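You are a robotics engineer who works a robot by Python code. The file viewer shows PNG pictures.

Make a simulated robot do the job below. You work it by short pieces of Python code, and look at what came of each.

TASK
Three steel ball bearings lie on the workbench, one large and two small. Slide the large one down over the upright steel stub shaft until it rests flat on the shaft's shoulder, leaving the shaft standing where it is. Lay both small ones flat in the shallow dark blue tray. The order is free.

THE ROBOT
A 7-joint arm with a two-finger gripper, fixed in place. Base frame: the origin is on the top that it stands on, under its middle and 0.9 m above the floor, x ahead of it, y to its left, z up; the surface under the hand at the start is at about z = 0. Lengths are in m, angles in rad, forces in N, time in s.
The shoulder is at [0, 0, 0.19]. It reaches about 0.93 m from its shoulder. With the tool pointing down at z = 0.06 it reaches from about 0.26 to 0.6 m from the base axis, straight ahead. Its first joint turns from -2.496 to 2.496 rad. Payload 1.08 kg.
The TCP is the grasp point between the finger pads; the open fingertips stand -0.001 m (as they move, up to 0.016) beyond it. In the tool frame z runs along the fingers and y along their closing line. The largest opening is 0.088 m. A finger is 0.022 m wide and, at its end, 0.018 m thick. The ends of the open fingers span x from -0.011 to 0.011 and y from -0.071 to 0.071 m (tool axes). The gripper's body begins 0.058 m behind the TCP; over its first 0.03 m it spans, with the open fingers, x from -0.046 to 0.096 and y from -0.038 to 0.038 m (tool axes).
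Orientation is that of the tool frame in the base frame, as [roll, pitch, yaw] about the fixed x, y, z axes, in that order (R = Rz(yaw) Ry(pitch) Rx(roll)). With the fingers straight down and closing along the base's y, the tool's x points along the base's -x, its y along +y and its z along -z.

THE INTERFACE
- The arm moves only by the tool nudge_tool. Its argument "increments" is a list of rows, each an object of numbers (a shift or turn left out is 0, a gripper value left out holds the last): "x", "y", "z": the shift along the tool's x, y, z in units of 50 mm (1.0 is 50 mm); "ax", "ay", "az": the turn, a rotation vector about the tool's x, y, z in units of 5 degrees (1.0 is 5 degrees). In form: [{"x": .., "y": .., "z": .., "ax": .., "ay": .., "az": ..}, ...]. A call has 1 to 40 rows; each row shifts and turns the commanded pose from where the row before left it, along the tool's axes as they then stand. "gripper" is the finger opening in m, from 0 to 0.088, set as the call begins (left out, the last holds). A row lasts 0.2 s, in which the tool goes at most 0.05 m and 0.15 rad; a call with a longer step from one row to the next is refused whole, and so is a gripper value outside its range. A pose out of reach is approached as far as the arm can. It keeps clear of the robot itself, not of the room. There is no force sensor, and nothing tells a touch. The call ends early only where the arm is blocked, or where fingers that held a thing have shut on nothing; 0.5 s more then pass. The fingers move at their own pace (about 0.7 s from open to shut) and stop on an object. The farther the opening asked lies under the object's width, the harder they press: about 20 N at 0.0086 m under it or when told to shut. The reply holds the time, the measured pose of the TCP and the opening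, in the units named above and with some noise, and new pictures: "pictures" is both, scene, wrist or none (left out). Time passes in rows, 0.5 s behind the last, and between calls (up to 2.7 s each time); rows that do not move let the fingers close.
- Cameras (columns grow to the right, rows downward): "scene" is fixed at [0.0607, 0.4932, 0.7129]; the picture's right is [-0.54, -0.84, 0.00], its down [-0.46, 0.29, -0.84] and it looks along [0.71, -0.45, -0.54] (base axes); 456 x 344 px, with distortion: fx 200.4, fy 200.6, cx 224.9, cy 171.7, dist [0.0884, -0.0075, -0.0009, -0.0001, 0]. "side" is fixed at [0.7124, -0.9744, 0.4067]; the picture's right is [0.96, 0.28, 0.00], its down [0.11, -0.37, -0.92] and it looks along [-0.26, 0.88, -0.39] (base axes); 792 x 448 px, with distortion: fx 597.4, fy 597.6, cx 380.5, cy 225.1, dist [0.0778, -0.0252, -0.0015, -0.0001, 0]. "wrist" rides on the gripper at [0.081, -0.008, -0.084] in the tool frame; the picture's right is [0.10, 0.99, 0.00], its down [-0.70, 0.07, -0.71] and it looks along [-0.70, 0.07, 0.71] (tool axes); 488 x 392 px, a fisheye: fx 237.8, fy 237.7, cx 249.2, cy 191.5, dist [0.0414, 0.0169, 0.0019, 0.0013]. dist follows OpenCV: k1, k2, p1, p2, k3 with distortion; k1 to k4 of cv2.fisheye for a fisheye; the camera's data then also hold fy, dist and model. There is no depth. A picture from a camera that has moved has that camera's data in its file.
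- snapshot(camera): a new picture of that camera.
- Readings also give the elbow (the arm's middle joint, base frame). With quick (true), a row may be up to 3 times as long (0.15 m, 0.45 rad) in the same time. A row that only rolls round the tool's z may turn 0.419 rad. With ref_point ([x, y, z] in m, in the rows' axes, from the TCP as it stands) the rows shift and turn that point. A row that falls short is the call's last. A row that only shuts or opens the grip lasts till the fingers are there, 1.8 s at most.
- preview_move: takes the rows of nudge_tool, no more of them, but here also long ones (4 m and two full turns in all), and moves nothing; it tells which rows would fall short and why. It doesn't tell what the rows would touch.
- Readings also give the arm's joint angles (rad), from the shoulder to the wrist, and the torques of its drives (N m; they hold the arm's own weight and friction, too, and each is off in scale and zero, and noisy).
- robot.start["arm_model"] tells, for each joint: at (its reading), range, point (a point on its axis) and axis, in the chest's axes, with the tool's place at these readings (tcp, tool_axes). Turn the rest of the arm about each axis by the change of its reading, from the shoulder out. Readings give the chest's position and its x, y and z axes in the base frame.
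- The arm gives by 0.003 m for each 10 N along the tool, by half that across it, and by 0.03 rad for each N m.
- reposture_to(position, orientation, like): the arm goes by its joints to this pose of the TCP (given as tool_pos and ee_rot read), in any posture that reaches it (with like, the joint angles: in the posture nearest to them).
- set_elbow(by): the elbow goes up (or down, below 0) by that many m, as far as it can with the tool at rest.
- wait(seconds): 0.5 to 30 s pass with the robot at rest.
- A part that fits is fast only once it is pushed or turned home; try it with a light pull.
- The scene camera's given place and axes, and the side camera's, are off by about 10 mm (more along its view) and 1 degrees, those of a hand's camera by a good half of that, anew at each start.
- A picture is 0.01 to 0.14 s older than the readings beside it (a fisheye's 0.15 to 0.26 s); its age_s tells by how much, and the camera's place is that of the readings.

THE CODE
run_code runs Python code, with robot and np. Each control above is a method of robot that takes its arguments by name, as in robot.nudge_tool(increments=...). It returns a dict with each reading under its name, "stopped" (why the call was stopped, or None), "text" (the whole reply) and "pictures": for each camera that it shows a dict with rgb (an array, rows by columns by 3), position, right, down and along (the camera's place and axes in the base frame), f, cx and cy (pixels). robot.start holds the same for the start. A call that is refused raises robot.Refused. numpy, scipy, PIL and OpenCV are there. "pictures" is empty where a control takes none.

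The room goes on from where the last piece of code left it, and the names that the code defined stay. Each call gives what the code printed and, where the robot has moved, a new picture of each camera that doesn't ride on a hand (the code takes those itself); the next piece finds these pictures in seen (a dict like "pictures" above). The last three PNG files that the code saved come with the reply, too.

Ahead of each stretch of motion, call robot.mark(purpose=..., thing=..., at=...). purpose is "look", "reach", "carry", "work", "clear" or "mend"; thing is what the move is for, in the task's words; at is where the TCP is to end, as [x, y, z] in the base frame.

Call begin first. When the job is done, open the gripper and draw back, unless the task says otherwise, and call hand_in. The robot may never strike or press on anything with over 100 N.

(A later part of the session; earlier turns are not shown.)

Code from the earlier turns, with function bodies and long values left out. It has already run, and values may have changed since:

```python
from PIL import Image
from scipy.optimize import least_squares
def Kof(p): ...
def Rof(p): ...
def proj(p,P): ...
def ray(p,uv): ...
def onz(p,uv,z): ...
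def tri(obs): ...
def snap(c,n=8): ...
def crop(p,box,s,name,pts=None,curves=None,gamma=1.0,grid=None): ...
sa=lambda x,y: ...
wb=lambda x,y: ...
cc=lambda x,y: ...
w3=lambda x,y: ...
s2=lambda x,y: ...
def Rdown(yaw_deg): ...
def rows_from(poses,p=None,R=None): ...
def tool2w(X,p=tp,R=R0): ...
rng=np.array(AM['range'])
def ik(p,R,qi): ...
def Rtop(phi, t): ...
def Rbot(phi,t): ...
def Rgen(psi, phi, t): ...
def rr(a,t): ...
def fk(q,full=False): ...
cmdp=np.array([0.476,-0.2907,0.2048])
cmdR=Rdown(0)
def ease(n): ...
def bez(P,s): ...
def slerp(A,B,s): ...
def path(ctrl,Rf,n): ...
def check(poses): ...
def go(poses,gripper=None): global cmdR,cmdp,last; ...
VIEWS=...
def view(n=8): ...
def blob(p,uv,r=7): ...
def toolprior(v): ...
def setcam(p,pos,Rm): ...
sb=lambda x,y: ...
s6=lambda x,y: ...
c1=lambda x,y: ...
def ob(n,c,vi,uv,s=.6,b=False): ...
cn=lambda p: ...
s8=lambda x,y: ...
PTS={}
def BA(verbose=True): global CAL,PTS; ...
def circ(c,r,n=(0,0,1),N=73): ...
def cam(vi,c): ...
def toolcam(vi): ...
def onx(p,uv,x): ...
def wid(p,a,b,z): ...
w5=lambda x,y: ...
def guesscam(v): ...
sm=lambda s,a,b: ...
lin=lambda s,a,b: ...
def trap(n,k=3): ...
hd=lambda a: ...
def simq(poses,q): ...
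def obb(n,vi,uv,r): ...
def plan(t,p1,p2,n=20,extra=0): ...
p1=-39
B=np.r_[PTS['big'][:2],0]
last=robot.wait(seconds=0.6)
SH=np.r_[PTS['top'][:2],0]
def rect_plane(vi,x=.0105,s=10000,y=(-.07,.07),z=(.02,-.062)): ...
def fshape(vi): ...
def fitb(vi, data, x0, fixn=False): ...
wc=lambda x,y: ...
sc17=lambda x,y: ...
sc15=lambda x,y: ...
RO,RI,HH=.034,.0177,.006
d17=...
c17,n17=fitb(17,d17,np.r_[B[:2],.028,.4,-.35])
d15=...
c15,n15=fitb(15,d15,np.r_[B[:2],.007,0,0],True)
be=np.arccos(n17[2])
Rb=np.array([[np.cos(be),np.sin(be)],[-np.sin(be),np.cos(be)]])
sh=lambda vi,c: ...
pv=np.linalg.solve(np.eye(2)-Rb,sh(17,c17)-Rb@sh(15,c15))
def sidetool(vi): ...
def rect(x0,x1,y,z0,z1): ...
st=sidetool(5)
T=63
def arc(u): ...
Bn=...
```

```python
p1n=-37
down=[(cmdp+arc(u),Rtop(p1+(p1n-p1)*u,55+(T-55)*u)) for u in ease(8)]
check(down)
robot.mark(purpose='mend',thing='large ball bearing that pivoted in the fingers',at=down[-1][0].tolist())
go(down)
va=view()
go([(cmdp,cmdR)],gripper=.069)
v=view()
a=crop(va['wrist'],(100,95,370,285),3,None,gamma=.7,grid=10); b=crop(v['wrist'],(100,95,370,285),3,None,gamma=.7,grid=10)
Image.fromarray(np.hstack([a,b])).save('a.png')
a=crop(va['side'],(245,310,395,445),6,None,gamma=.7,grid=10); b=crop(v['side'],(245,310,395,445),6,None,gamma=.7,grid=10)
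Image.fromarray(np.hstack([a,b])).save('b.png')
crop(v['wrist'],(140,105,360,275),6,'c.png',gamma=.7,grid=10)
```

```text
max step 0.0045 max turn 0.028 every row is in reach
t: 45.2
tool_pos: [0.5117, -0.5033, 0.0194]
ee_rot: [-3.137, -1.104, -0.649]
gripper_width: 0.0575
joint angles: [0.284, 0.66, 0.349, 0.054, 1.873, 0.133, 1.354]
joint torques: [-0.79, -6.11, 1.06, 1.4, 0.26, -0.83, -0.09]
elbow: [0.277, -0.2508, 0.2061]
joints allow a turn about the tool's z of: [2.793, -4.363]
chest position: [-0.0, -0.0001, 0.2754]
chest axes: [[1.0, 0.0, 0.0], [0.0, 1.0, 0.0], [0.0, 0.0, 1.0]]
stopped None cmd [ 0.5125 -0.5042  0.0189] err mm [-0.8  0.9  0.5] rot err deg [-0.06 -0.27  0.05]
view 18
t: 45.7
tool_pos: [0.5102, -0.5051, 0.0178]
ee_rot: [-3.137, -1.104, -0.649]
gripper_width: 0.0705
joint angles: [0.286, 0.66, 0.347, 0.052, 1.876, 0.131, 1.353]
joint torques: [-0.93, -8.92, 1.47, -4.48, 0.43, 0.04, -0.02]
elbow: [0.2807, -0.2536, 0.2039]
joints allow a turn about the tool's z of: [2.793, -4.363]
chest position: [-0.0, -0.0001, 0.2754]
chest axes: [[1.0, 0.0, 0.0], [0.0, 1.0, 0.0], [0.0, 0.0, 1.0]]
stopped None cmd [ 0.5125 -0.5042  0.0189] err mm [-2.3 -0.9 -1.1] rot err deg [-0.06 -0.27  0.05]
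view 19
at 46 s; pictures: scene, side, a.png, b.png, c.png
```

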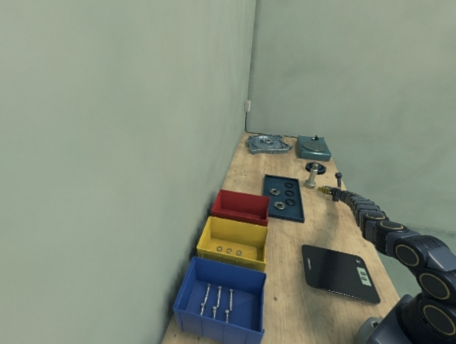

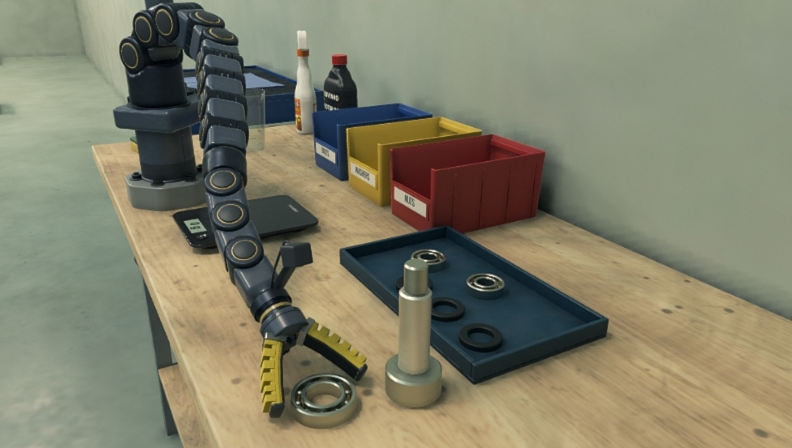

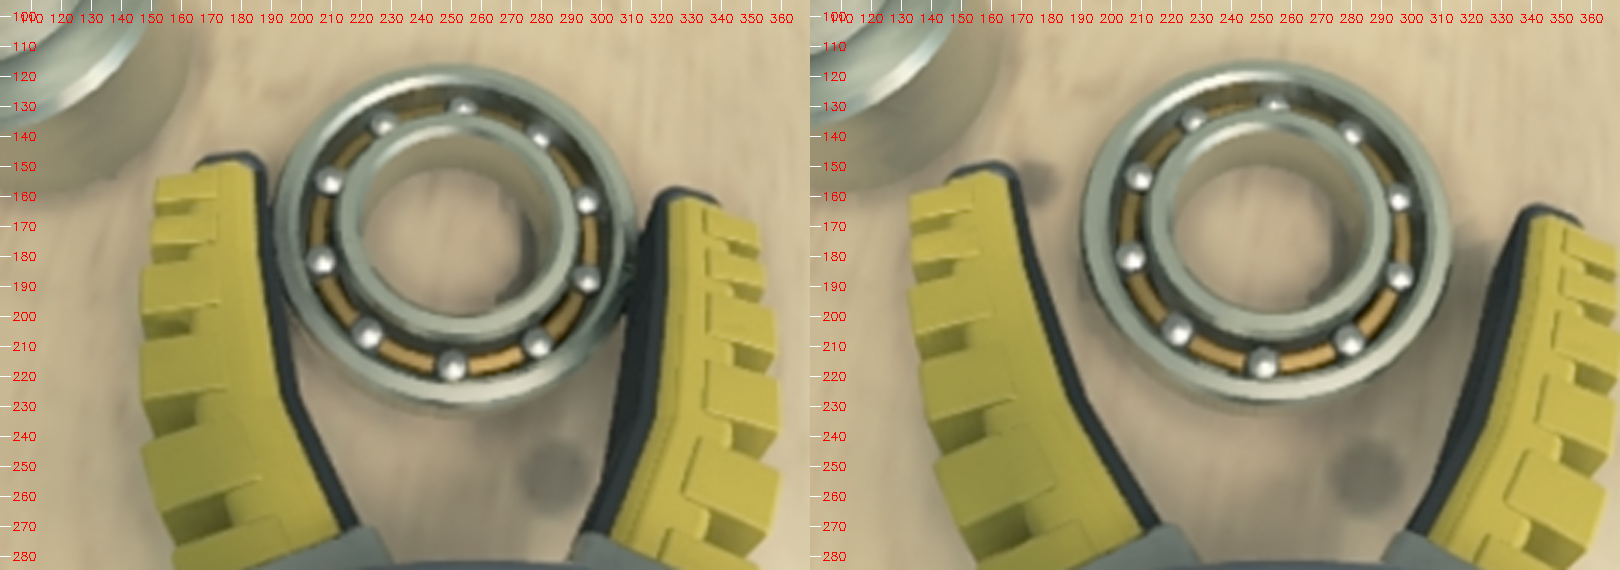

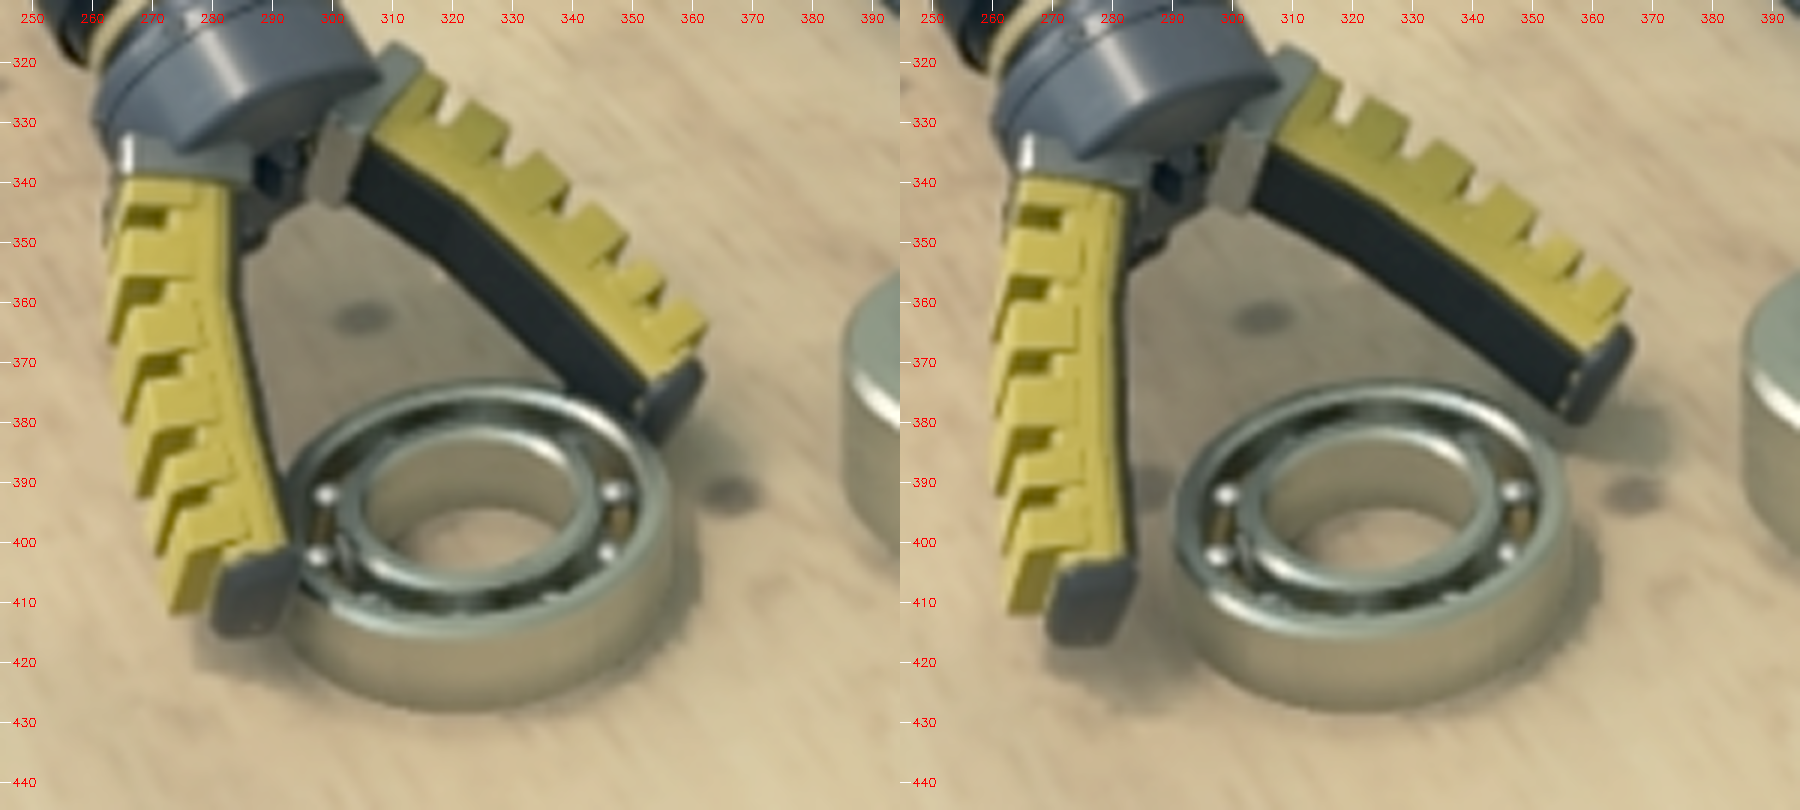

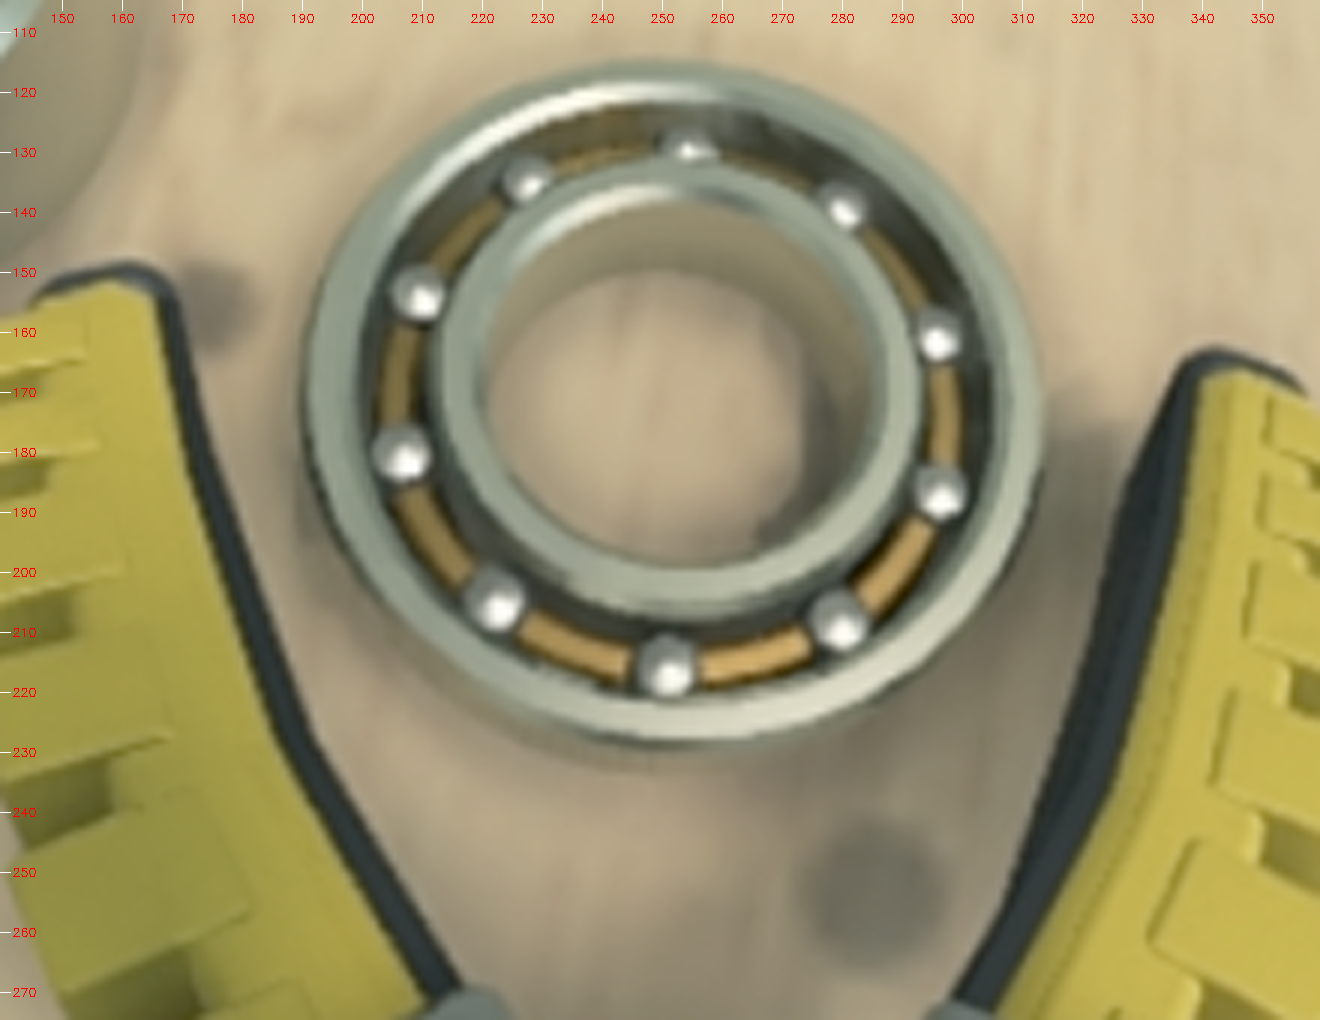

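```python
w6=lambda x,y:(140+(x+.5)/6-.5,105+(y+.5)/6-.5)
obb('spotC',19,w6(873,894),17); obb('spotC',18,(100+553/3,95+476/3),17)
BA(False)
d19=[('wrist',w6(x,y),.0338,HH) for x,y in [(665,60),(302,390),(1043,420),(680,748)]]+[('wrist',w6(x,y),RI,HH) for x,y in [(480,375),(876,392),(680,571)]]+[('wrist',w6(668,268),RI,-HH)]
c19,n19=fitb(19,d19,np.r_[B[:2],.007,0,0],True)
p,R=CAL['tool'][19]; print(c19,p-cmdp,'s,l,h',(c19-p)@hd(p1n),(c19-p)@hd(p1n+90),(c19-p)[2])
rng[1,1]=.66
gb=cmdp+((c19-p)@hd(p1n)+.007)*hd(p1n)+((c19-p)@hd(p1n+90))*hd(p1n+90); gb[2]=.0157
print(gb,'shaft ahead/left',(SH-gb)@hd(p1n),(SH-gb)@hd(p1n+90))
ps=path([gb],None,5); check(ps)
robot.mark(purpose='mend',thing='large ball bearing, deeper grip',at=gb.tolist())
go(ps)
v=view()
crop(v['wrist'],(80,95,400,305),4,'a.png',gamma=.7,grid=10)
crop(v['side'],(245,300,425,445),7,'b.png',gamma=.7,grid=10)
```

```text
cost 30.2 n 139
side [ 1.5  0.2 -1.8] [ 0.56  0.07 -0.2 ] sd [1.5 1.4 1.7] [0.09 0.06 0.11]
scene [ 0.6 -8.3  2.8] [-0.72  0.65  0.2 ] sd [4.4 4.8 6.3] [0.3  0.32 0.15]
mount [-0.7 -1.8 -4.2] [-0.16 -0.35  0.39] sd [0.5 0.5 0.4] [0.07 0.1  0.11]
big residuals [] [[0.3, 0.9], [0.1, -0.7], [-0.7, 0.6], [0.9, -0.0], [-0.1, -0.5], [-0.5, 0.1], [0.4, -0.1]] {'ring': array([-0.    ,  0.    , -0.0933]), 'tip67': array([0.   , 0.042, 0.008])}
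res [ 0.5 -0.1 -0.1 -0.5  0.1  0.1  0.4 -0.6  0.  -0. ]
[ 0.51859327 -0.50995237  0.00786325] [-0.00072855 -0.00023823 -0.00011251] s,l,h 0.00873233752147259 -0.00031090197785219064 -0.01091151831115848
[ 0.52491227 -0.51392685  0.0157    ] shaft ahead/left 0.028363115978525647 0.08908607109102301
max step 0.005 max turn 0.0 every row is in reach
t: 47.2
tool_pos: [0.5238, -0.5137, 0.0152]
ee_rot: [-3.137, -1.104, -0.649]
gripper_width: 0.0705
joint angles: [0.545, 0.639, 0.182, 0.061, 1.962, 0.098, 1.164]
joint torques: [-0.86, -10.29, 0.89, -4.54, 0.42, 0.11, -0.09]
elbow: [0.2783, -0.2743, 0.2082]
joints allow a turn about the tool's z of: [2.793, -4.363]
chest position: [-0.0, -0.0001, 0.2754]
chest axes: [[1.0, 0.0, 0.0], [0.0, 1.0, 0.0], [0.0, 0.0, 1.0]]
stopped None cmd [ 0.5249 -0.5139  0.0157] err mm [-1.1  0.2 -0.5] rot err deg [-0.06 -0.27  0.05]
view 20
at 47 s; pictures: scene, side, a.png, b.png
```

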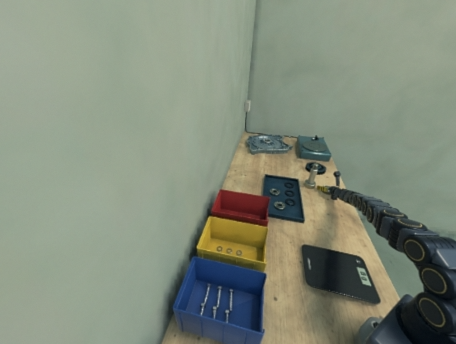

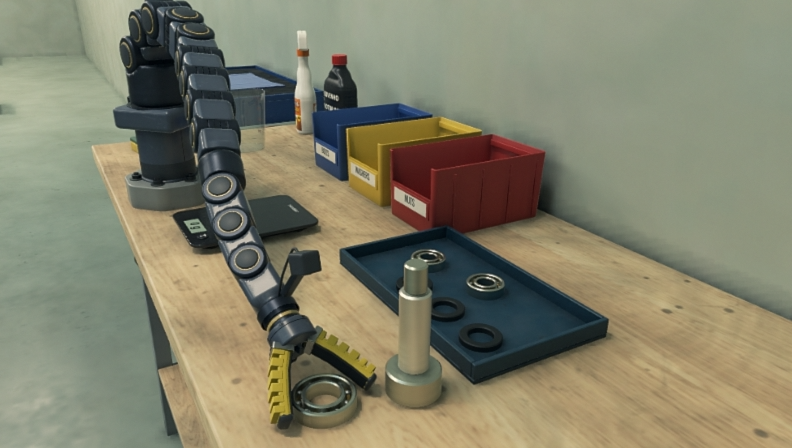

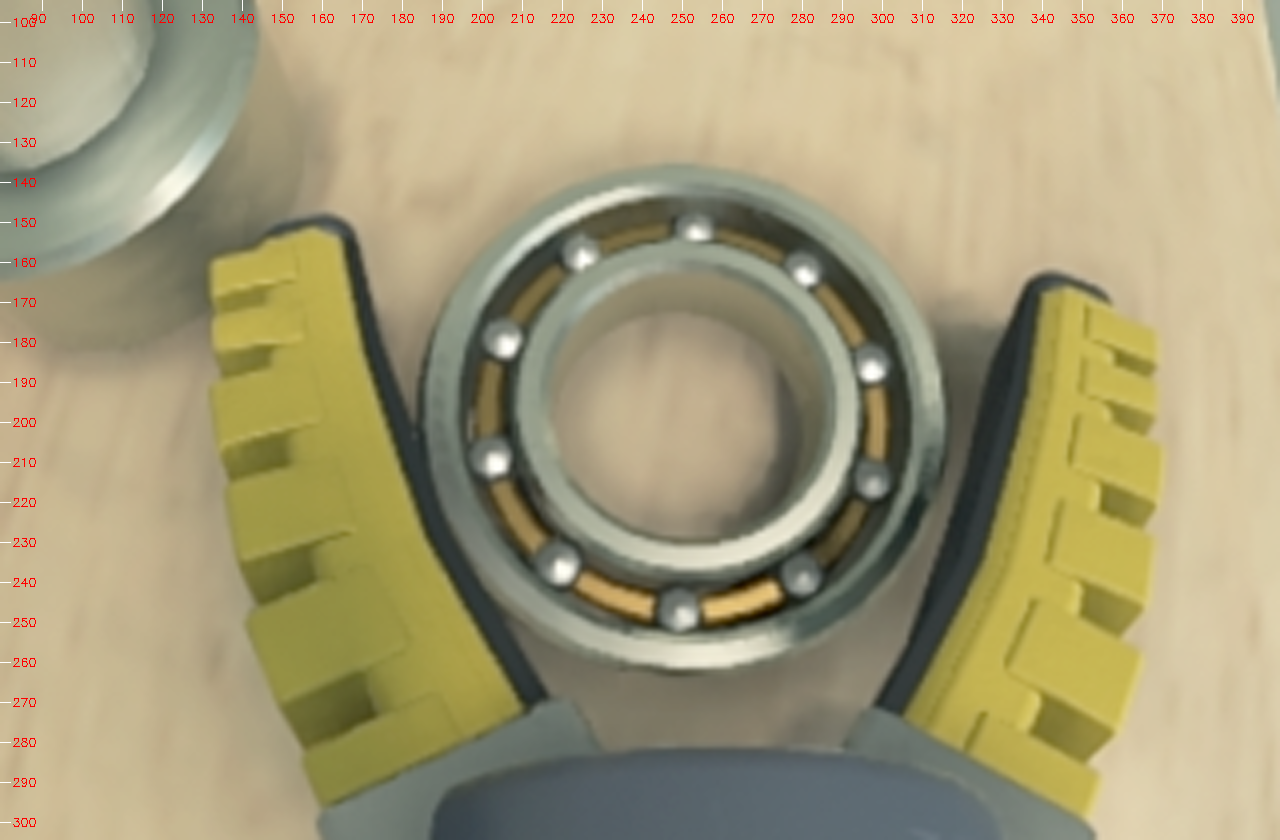

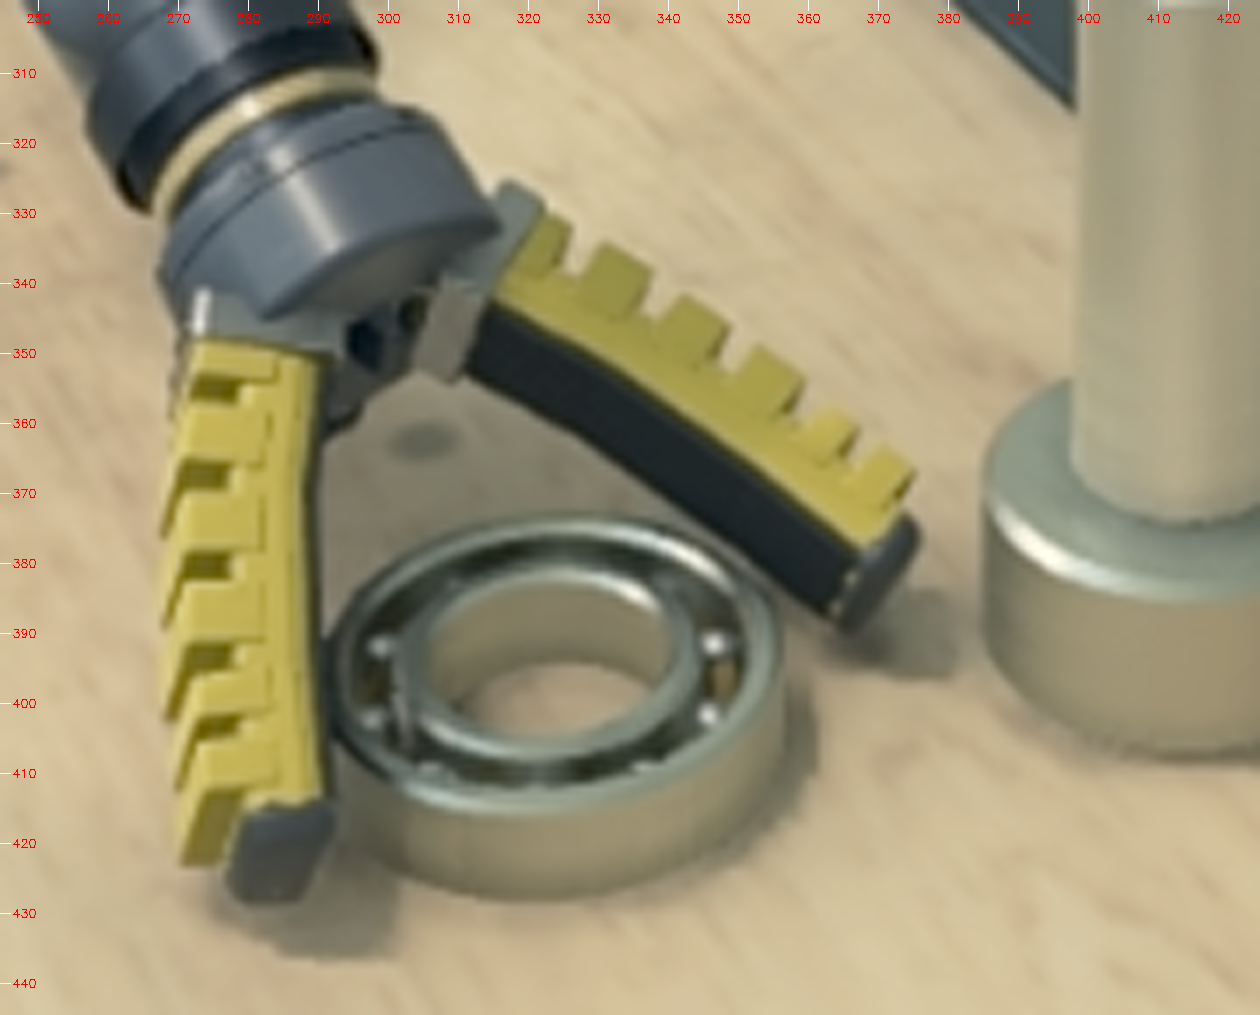

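```python
go([(cmdp,cmdR)],gripper=0.0)
va=view()
robot.mark(purpose='carry',thing='large ball bearing to the top of the stub shaft',at=(SH+[0,0,.175]+.007*hd(-34)).tolist())
ps=path([cmdp+[0,0,.022]],None,5); check(ps)
go(ps)
v=view()
print(fshape(21),fshape(22))
a=crop(va['wrist'],(140,115,360,285),4,None,gamma=.7,grid=10); b=crop(v['wrist'],(140,115,360,285),4,None,gamma=.7,grid=10)
Image.fromarray(np.hstack([a,b])).save('a.png')
a=crop(va['side'],(255,320,395,445),6,None,gamma=.7,grid=10); b=crop(v['side'],(255,302,395,427),6,None,gamma=.7,grid=10)
Image.fromarray(np.hstack([a,b])).save('b.png')
```

```text
t: 48.1
tool_pos: [0.5242, -0.5133, 0.015]
ee_rot: [-3.14, -1.097, -0.646]
gripper_width: 0.0663
joint angles: [0.559, 0.635, 0.173, 0.063, 1.953, 0.094, 1.166]
joint torques: [-0.61, -10.54, 0.27, -4.56, 0.25, 0.39, -0.07]
elbow: [0.2813, -0.2768, 0.2081]
joints allow a turn about the tool's z of: [2.793, -4.363]
chest position: [-0.0, -0.0001, 0.2754]
chest axes: [[1.0, 0.0, 0.0], [0.0, 1.0, 0.0], [0.0, 0.0, 1.0]]
stopped None cmd [ 0.5249 -0.5139  0.0157] err mm [-0.7  0.6 -0.7] rot err deg [0.12 0.09 0.07]
view 21
max step 0.0068 max turn 0.0 every row is in reach
t: 49.4
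tool_pos: [0.5255, -0.5135, 0.0379]
ee_rot: [-3.14, -1.097, -0.646]
gripper_width: 0.0654
joint angles: [0.504, 0.606, 0.211, 0.089, 1.951, 0.103, 1.141]
joint torques: [-0.56, -15.64, 0.52, -9.96, 0.41, 1.02, -0.09]
elbow: [0.2829, -0.2744, 0.2326]
joints allow a turn about the tool's z of: [2.793, -4.538]
chest position: [-0.0, -0.0001, 0.2754]
chest axes: [[1.0, 0.0, 0.0], [0.0, 1.0, 0.0], [0.0, 0.0, 1.0]]
stopped None cmd [ 0.5249 -0.5139  0.0377] err mm [0.6 0.4 0.2] rot err deg [0.12 0.09 0.07]
view 22
(array([30.5, 21.8, 11.3]), np.float64(0.0376)) (array([29.7, 21.7, 11.7]), np.float64(0.0377))
at 49 s; pictures: scene, side, a.png, b.png
```

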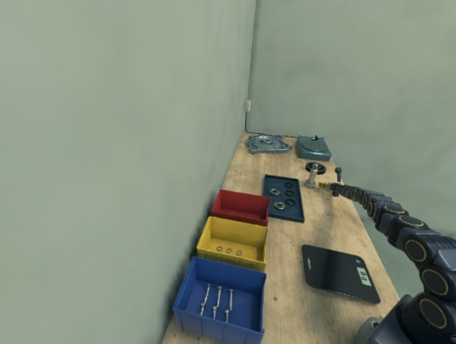

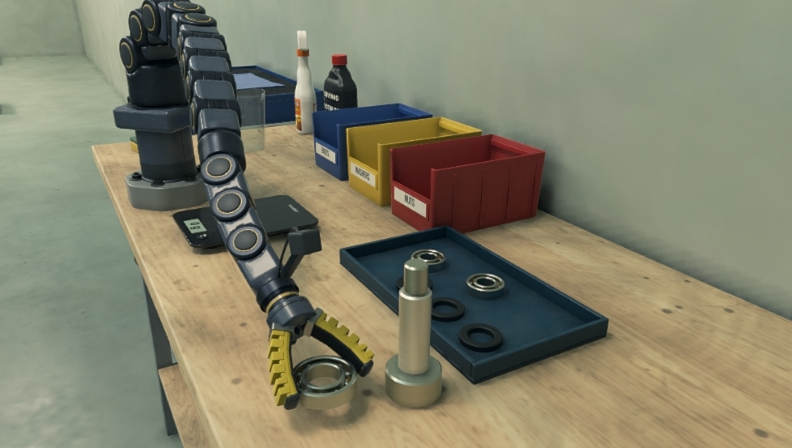

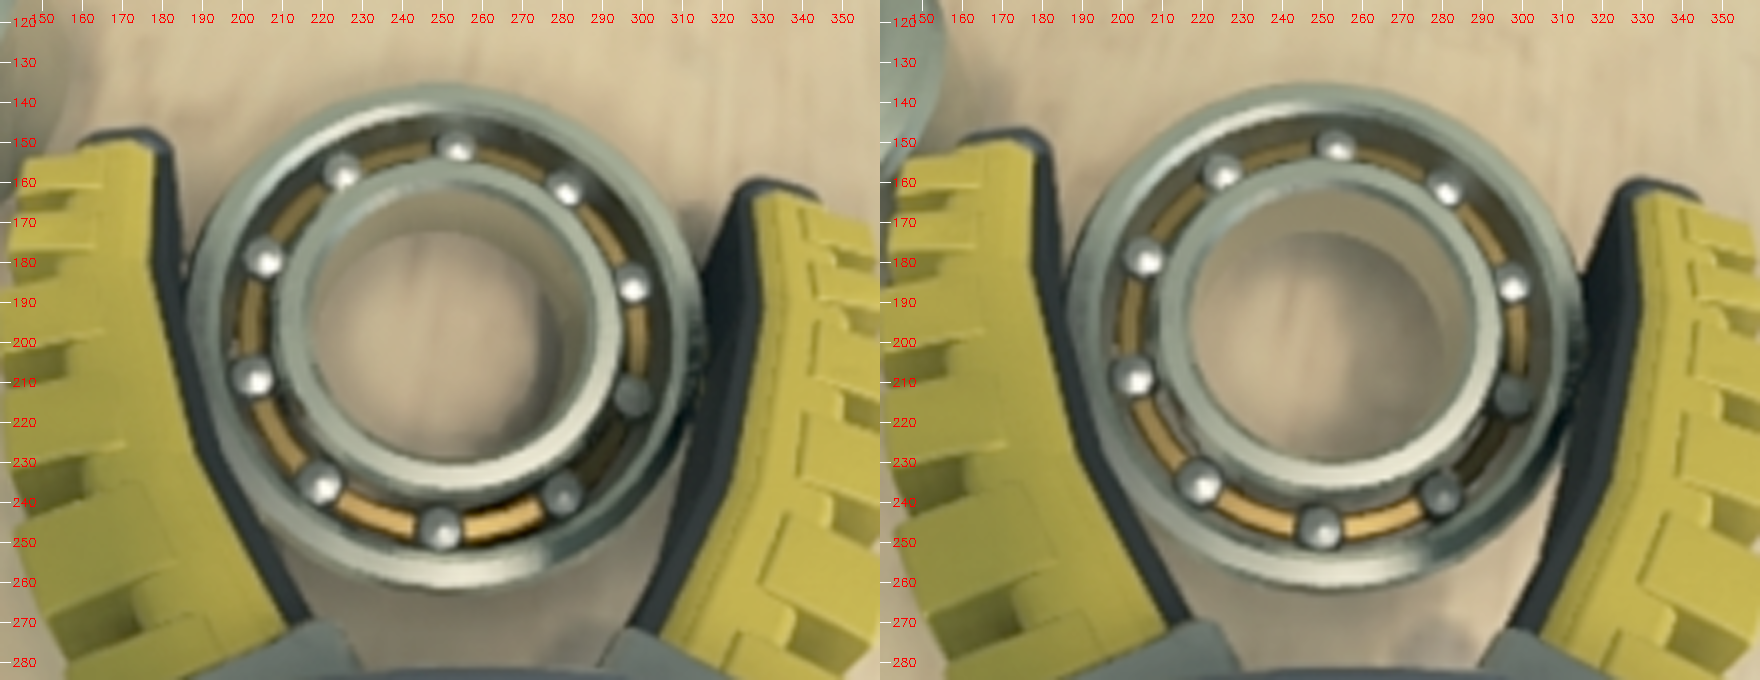

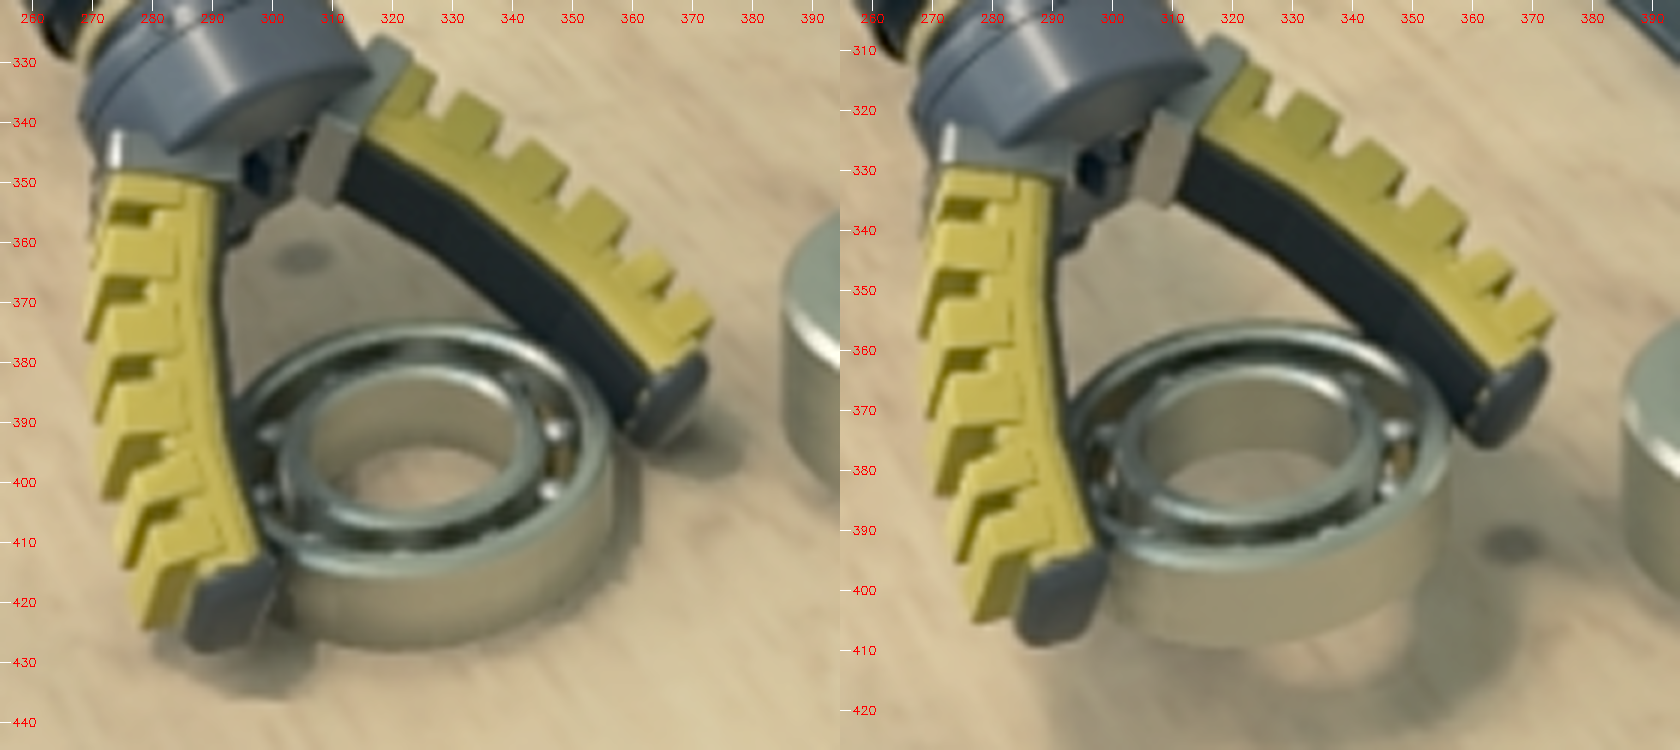

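```python
wd=lambda x,y:(140+(x-880+.5)/4-.5,115+(y+.5)/4-.5)
for vi in (14,15,17,19,20,21,22):
    w=guesscam(VIEWS[vi]); u=proj(w,PTS['spotM'])[0]; print(vi,u.round(0))
BA(False)
d22=[('wrist',wd(x,y),.0338,HH) for x,y in [(1325,82),(1066,325),(1587,345),(1335,596)]]+[('wrist',wd(x,y),RI,HH) for x,y in [(1187,318),(1470,330),(1333,461)]]+[('wrist',wd(1318,232),RI,-HH)]+[('side',sc17(x,y),.0338,HH) for x,y in [(1265,320),(1451,440),(1235,578)]]+[('side',sc17(1240,648),.0338,-HH)]+[('side',sc17(x,y),RI,HH) for x,y in [(1138,445),(1356,432),(1245,507)]]+[('side',sc17(1255,447),RI,-HH)]
c22,n22=fitb(22,d22,np.r_[c19[:2],.029,0,0])
p,R=CAL['tool'][22]; print(c22,np.degrees(n22[:2]),'s,l,h',(c22-p)@hd(p1n),(c22-p)@hd(p1n+90),(c22-p)[2])
c22,n22=fitb(22,d22,np.r_[c19[:2],.029,0,0],True); bt=R.T@(c22-p); print(c22,'s,l,h',(c22-p)@hd(p1n),(c22-p)@hd(p1n+90),(c22-p)[2])
# shaft silhouettes
sil=[(13,'wrist',w3(x,y),1) for x,y in [(300,133),(385,256),(130,263),(235,352)]]+[(0,'side',sa(x,y),1) for x,y in [(1104,400),(1299,400),(1099,680),(1289,620)]]
rim=[(13,'wrist',w3(x,y),.0285) for x,y in [(255,400),(330,487),(490,340),(430,258)]]
def fsh(x):
    r=[]
    for vi,c,uv,k in sil:
        p=cam(vi,c); d=ray(p,uv)[0][:2]; d/=np.linalg.norm(d); o=x[:2]-p['position'][:2]; r.append(abs(o[0]*d[1]-o[1]*d[0])-x[2])
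    for vi,c,uv,z in rim: r.append(np.linalg.norm(onz(cam(vi,c),uv,z)[0,:2]-x[:2])-x[3])
    return np.array(r)*1e3
s=least_squares(fsh,[.601,-.46,.016,.03],x_scale=.001); print(s.x,s.fun.round(1),PTS['top'])
SH=np.r_[(s.x[:2]+PTS['top'][:2])/2,0]
p2=-33.5; R2=Rtop(p2,T)
tcp_for=lambda zb,R=R2:SH+[0,0,zb+.007]-R@bt
hov=tcp_for(.158); print('hover',hov,'seat',tcp_for(.031))
ps=path([cmdp+[0,0,.08],cmdp+[0,0,.15],cmdp+[.005,.004,.17],hov+[-.01,-.007,.03],hov+[0,0,.016],hov],lambda s:Rtop(p1n+(p2-p1n)*s,T),20)
dn=[(tcp_for(z),R2) for z in (.14,.12,.1,.08,.06,.05,.04,.035,.031,.028,.025)]
check(ps); check(ps+dn)
Cb=np.array([p+R@bt for p,R in ps+dn]); print(np.c_[simq(ps+dn,np.array(last['joint angles'])),np.linalg.norm((Cb-SH)[:,:2],axis=1),Cb[:,2]-.007].round(3))
```

```text
14 [312.  21.]
15 [312.  21.]
17 [305.  38.]
19 [308.  36.]
20 [311.  43.]
21 [312.  43.]
22 [306.  62.]
cost 30.2 n 139
side [ 1.5  0.2 -1.8] [ 0.56  0.07 -0.2 ] sd [1.5 1.4 1.7] [0.09 0.06 0.11]
scene [ 0.6 -8.3  2.8] [-0.72  0.65  0.2 ] sd [4.4 4.8 6.3] [0.3  0.32 0.15]
mount [-0.7 -1.8 -4.2] [-0.16 -0.35  0.39] sd [0.5 0.5 0.4] [0.07 0.1  0.11]
big residuals [] [[0.3, 0.9], [0.1, -0.7], [-0.7, 0.6], [0.9, -0.0], [-0.1, -0.5], [-0.5, 0.1], [0.4, -0.1]] {'ring': array([-0.    ,  0.    , -0.0933]), 'tip67': array([0.   , 0.042, 0.008])}
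res [ 0.7 -0.4 -0.1  0.1  0.5 -0.  -0.  -0.9  1.5  0.2 -0.4  1.7  0.7  0.5
 -1.7 -2.3 -0.  -0. ]
[ 0.51909487 -0.50964661  0.02975124] [-0.29254733 -0.94187462] s,l,h -0.007636402768015747 -0.0004421223058255588 -0.00820636529473846
res [ 0.7 -0.4 -0.2  0.1  0.5  0.  -0.1 -0.9  2.2  0.1  0.2  2.1  0.7  0.5
 -1.4 -1.8  0.  -0. ]
[ 0.51908741 -0.50967997  0.02970339] s,l,h -0.007622284670715813 -0.00047324826221539345 -0.00825421639098305
[ 0.60084784 -0.46019423  0.01638172  0.02971904] [-0.1  0.6 -0.2  0.2 -0.3  0.1 -0.1 -0.2 -0.   0.2  0.1 -0.3] [ 0.60105599 -0.45990908  0.14909587]
hover [ 0.60755662 -0.46383778  0.17327638] seat [ 0.60755662 -0.46383778  0.04627638]
max step 0.0222 max turn 0.005 every row is in reach
max step 0.0222 max turn 0.005 would fall short: row 30 (row 30: joint 2 at its end (1 is at the shoulder); short by 0.004 m and 0.0 rad; no clear posture reaches the last pose from here)
[[ 5.090e-01  6.060e-01  2.090e-01  8.900e-02  1.949e+00  1.030e-01
   1.142e+00  0.000e+00  9.600e-02  2.500e-02]
 [ 4.990e-01  5.940e-01  2.190e-01  9.800e-02  1.943e+00  1.050e-01
   1.132e+00  0.000e+00  9.600e-02  3.400e-02]
 [ 4.880e-01  5.760e-01  2.290e-01  1.120e-01  1.932e+00  1.060e-01
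   1.117e+00  0.000e+00  9.600e-02  4.800e-02]
 [ 4.860e-01  5.530e-01  2.360e-01  1.280e-01  1.914e+00  1.060e-01
   1.101e+00  0.000e+00  9.600e-02  6.600e-02]
 [ 4.940e-01  5.270e-01  2.350e-01  1.460e-01  1.891e+00  1.030e-01
   1.087e+00  0.000e+00  9.600e-02  8.700e-02]
 [ 5.160e-01  5.010e-01  2.230e-01  1.620e-01  1.867e+00  9.700e-02
   1.082e+00  0.000e+00  9.400e-02  1.100e-01]
 [ 5.500e-01  4.790e-01  2.000e-01  1.760e-01  1.846e+00  8.900e-02
   1.091e+00  0.000e+00  9.100e-02  1.310e-01]
 [ 5.920e-01  4.610e-01  1.640e-01  1.850e-01  1.828e+00  7.900e-02
   1.118e+00  0.000e+00  8.500e-02  1.490e-01]
 [ 6.430e-01  4.510e-01  1.160e-01  1.890e-01  1.811e+00  6.800e-02
   1.165e+00  0.000e+00  7.600e-02  1.640e-01]
 [ 7.040e-01  4.460e-01  5.500e-02  1.870e-01  1.782e+00  5.500e-02
   1.244e+00  0.000e+00  6.400e-02  1.730e-01]
 [ 7.560e-01  4.490e-01 -1.000e-03  1.780e-01  1.663e+00  4.300e-02
   1.414e+00  0.000e+00  5.000e-02  1.790e-01]
 [ 7.210e-01  4.560e-01  7.000e-03  1.650e-01  1.405e+00  3.800e-02
   1.677e+00  0.000e+00  3.600e-02  1.800e-01]
 [ 6.570e-01  4.650e-01  3.800e-02  1.500e-01  1.157e+00  4.000e-02
   1.916e+00  0.000e+00  2.300e-02  1.780e-01]
 [ 6.030e-01  4.750e-01  6.500e-02  1.370e-01  9.900e-01  4.500e-02
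   2.077e+00  0.000e+00  1.300e-02  1.750e-01]
 [ 5.720e-01  4.840e-01  8.000e-02  1.260e-01  9.060e-01  4.800e-02
   2.162e+00  0.000e+00  6.000e-03  1.710e-01]
 [ 5.600e-01  4.910e-01  8.500e-02  1.190e-01  8.790e-01  5.000e-02
   2.191e+00  0.000e+00  2.000e-03  1.670e-01]
 [ 5.600e-01  4.950e-01  8.300e-02  1.160e-01  8.830e-01  5.000e-02
   2.189e+00  0.000e+00  1.000e-03  1.630e-01]
 [ 5.670e-01  4.980e-01  7.800e-02  1.150e-01  8.980e-01  4.900e-02
   2.176e+00  0.000e+00  0.000e+00  1.600e-01]
 [ 5.730e-01  4.990e-01  7.300e-02  1.150e-01  9.120e-01  4.800e-02
   2.164e+00  0.000e+00  0.000e+00  1.590e-01]
 [ 5.760e-01  4.990e-01  7.200e-02  1.150e-01  9.170e-01  4.800e-02
   2.159e+00  0.000e+00  0.000e+00  1.580e-01]
 [ 6.690e-01  5.130e-01  6.000e-03  1.120e-01  9.690e-01  3.400e-02
   2.131e+00  0.000e+00  0.000e+00  1.400e-01]
 [ 7.140e-01  5.320e-01 -2.600e-02  1.000e-01  9.830e-01  2.700e-02
   2.124e+00  0.000e+00  0.000e+00  1.200e-01]
 [ 7.230e-01  5.540e-01 -3.200e-02  8.400e-02  9.830e-01  2.600e-02
   2.120e+00  0.000e+00  0.000e+00  1.000e-01]
 [ 6.980e-01  5.790e-01 -1.400e-02  6.400e-02  9.760e-01  3.000e-02
   2.125e+00  0.000e+00  0.000e+00  8.000e-02]
 [ 6.180e-01  6.110e-01  4.000e-02  3.200e-02  9.180e-01  4.500e-02
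   2.197e+00  0.000e+00  0.000e+00  6.000e-02]
 [ 5.850e-01  6.350e-01  6.200e-02  4.000e-03  7.840e-01  5.800e-02
   2.348e+00  0.000e+00  0.000e+00  5.000e-02]
 [ 6.610e-01  6.600e-01  1.100e-02 -2.800e-02  4.730e-01  6.600e-02
   2.641e+00  5.000e-03  0.000e+00  4.000e-02]
 [ 6.730e-01  6.600e-01  3.000e-03 -2.300e-02  4.920e-01  5.900e-02
   2.616e+00  1.680e-01  0.000e+00  3.500e-02]
 [ 6.730e-01  6.600e-01  3.000e-03 -2.000e-02  5.350e-01  5.500e-02
   2.573e+00  3.050e-01  0.000e+00  3.100e-02]
 [ 6.720e-01  6.600e-01  3.000e-03 -1.700e-02  5.710e-01  5.100e-02
   2.536e+00  4.100e-01  0.000e+00  2.800e-02]
 [ 6.720e-01  6.600e-01  3.000e-03 -1.400e-02  6.120e-01  4.800e-02
   2.495e+00  5.180e-01  0.000e+00  2.500e-02]]
at 49 s; pictures: scene, side
```

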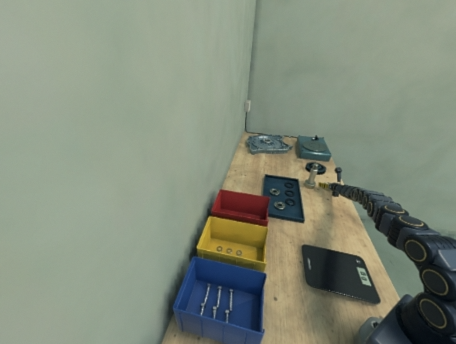

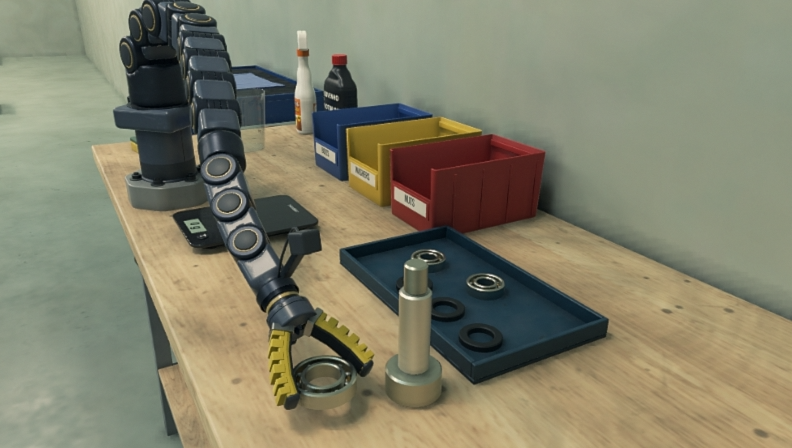

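```python
ps=path([cmdp+[0,0,.08],cmdp+[0,0,.15],cmdp+[.005,.004,.165],hov+[-.01,-.007,.026],hov+[0,0,.014],hov],lambda s:Rtop(p1n+(p2-p1n)*s,T),22)
robot.mark(purpose='carry',thing='large ball bearing to the top of the stub shaft',at=hov.tolist())
go(ps)
v=view()
w=guesscam(v); p,R=toolprior(v); c=p+R@bt
cs=[circ(SH+[0,0,.149],.0115),circ(c+[0,0,.006],RI),circ(c-[0,0,.006],RI),circ(c+[0,0,.006],.0338)]
crop(w,(0,0,488,392),3,'a.png',pts=proj(w,[PTS[n] for n in PTS if n.startswith('spot')]))
crop(w,(160,120,340,285),7,'b.png',gamma=.8,grid=10,curves=[proj(w,k) for k in cs])
sc=cam(len(VIEWS)-1,'side'); crop(sc,(330,170,500,310),7,'c.png',gamma=.8,grid=10,curves=[proj(sc,k) for k in cs])
```

```text
t: 53.9
tool_pos: [0.6069, -0.4628, 0.1734]
ee_rot: [3.141, -1.1, -0.584]
gripper_width: 0.0654
joint angles: [0.578, 0.496, 0.07, 0.12, 0.972, 0.045, 2.101]
joint torques: [-0.83, -18.46, -0.01, -10.83, 0.36, -1.73, -0.06]
elbow: [0.3186, -0.2468, 0.341]
joints allow a turn about the tool's z of: [0.873, -6.283]
chest position: [-0.0, -0.0001, 0.2754]
chest axes: [[1.0, 0.0, -0.0001], [0.0, 1.0, 0.0], [0.0001, 0.0, 1.0]]
stopped None cmd [ 0.6076 -0.4638  0.1733] err mm [-0.7  1.   0.1] rot err deg [-0.03 -0.01  0.01]
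view 23
at 54 s; pictures: scene, side, a.png, b.png, c.png
```

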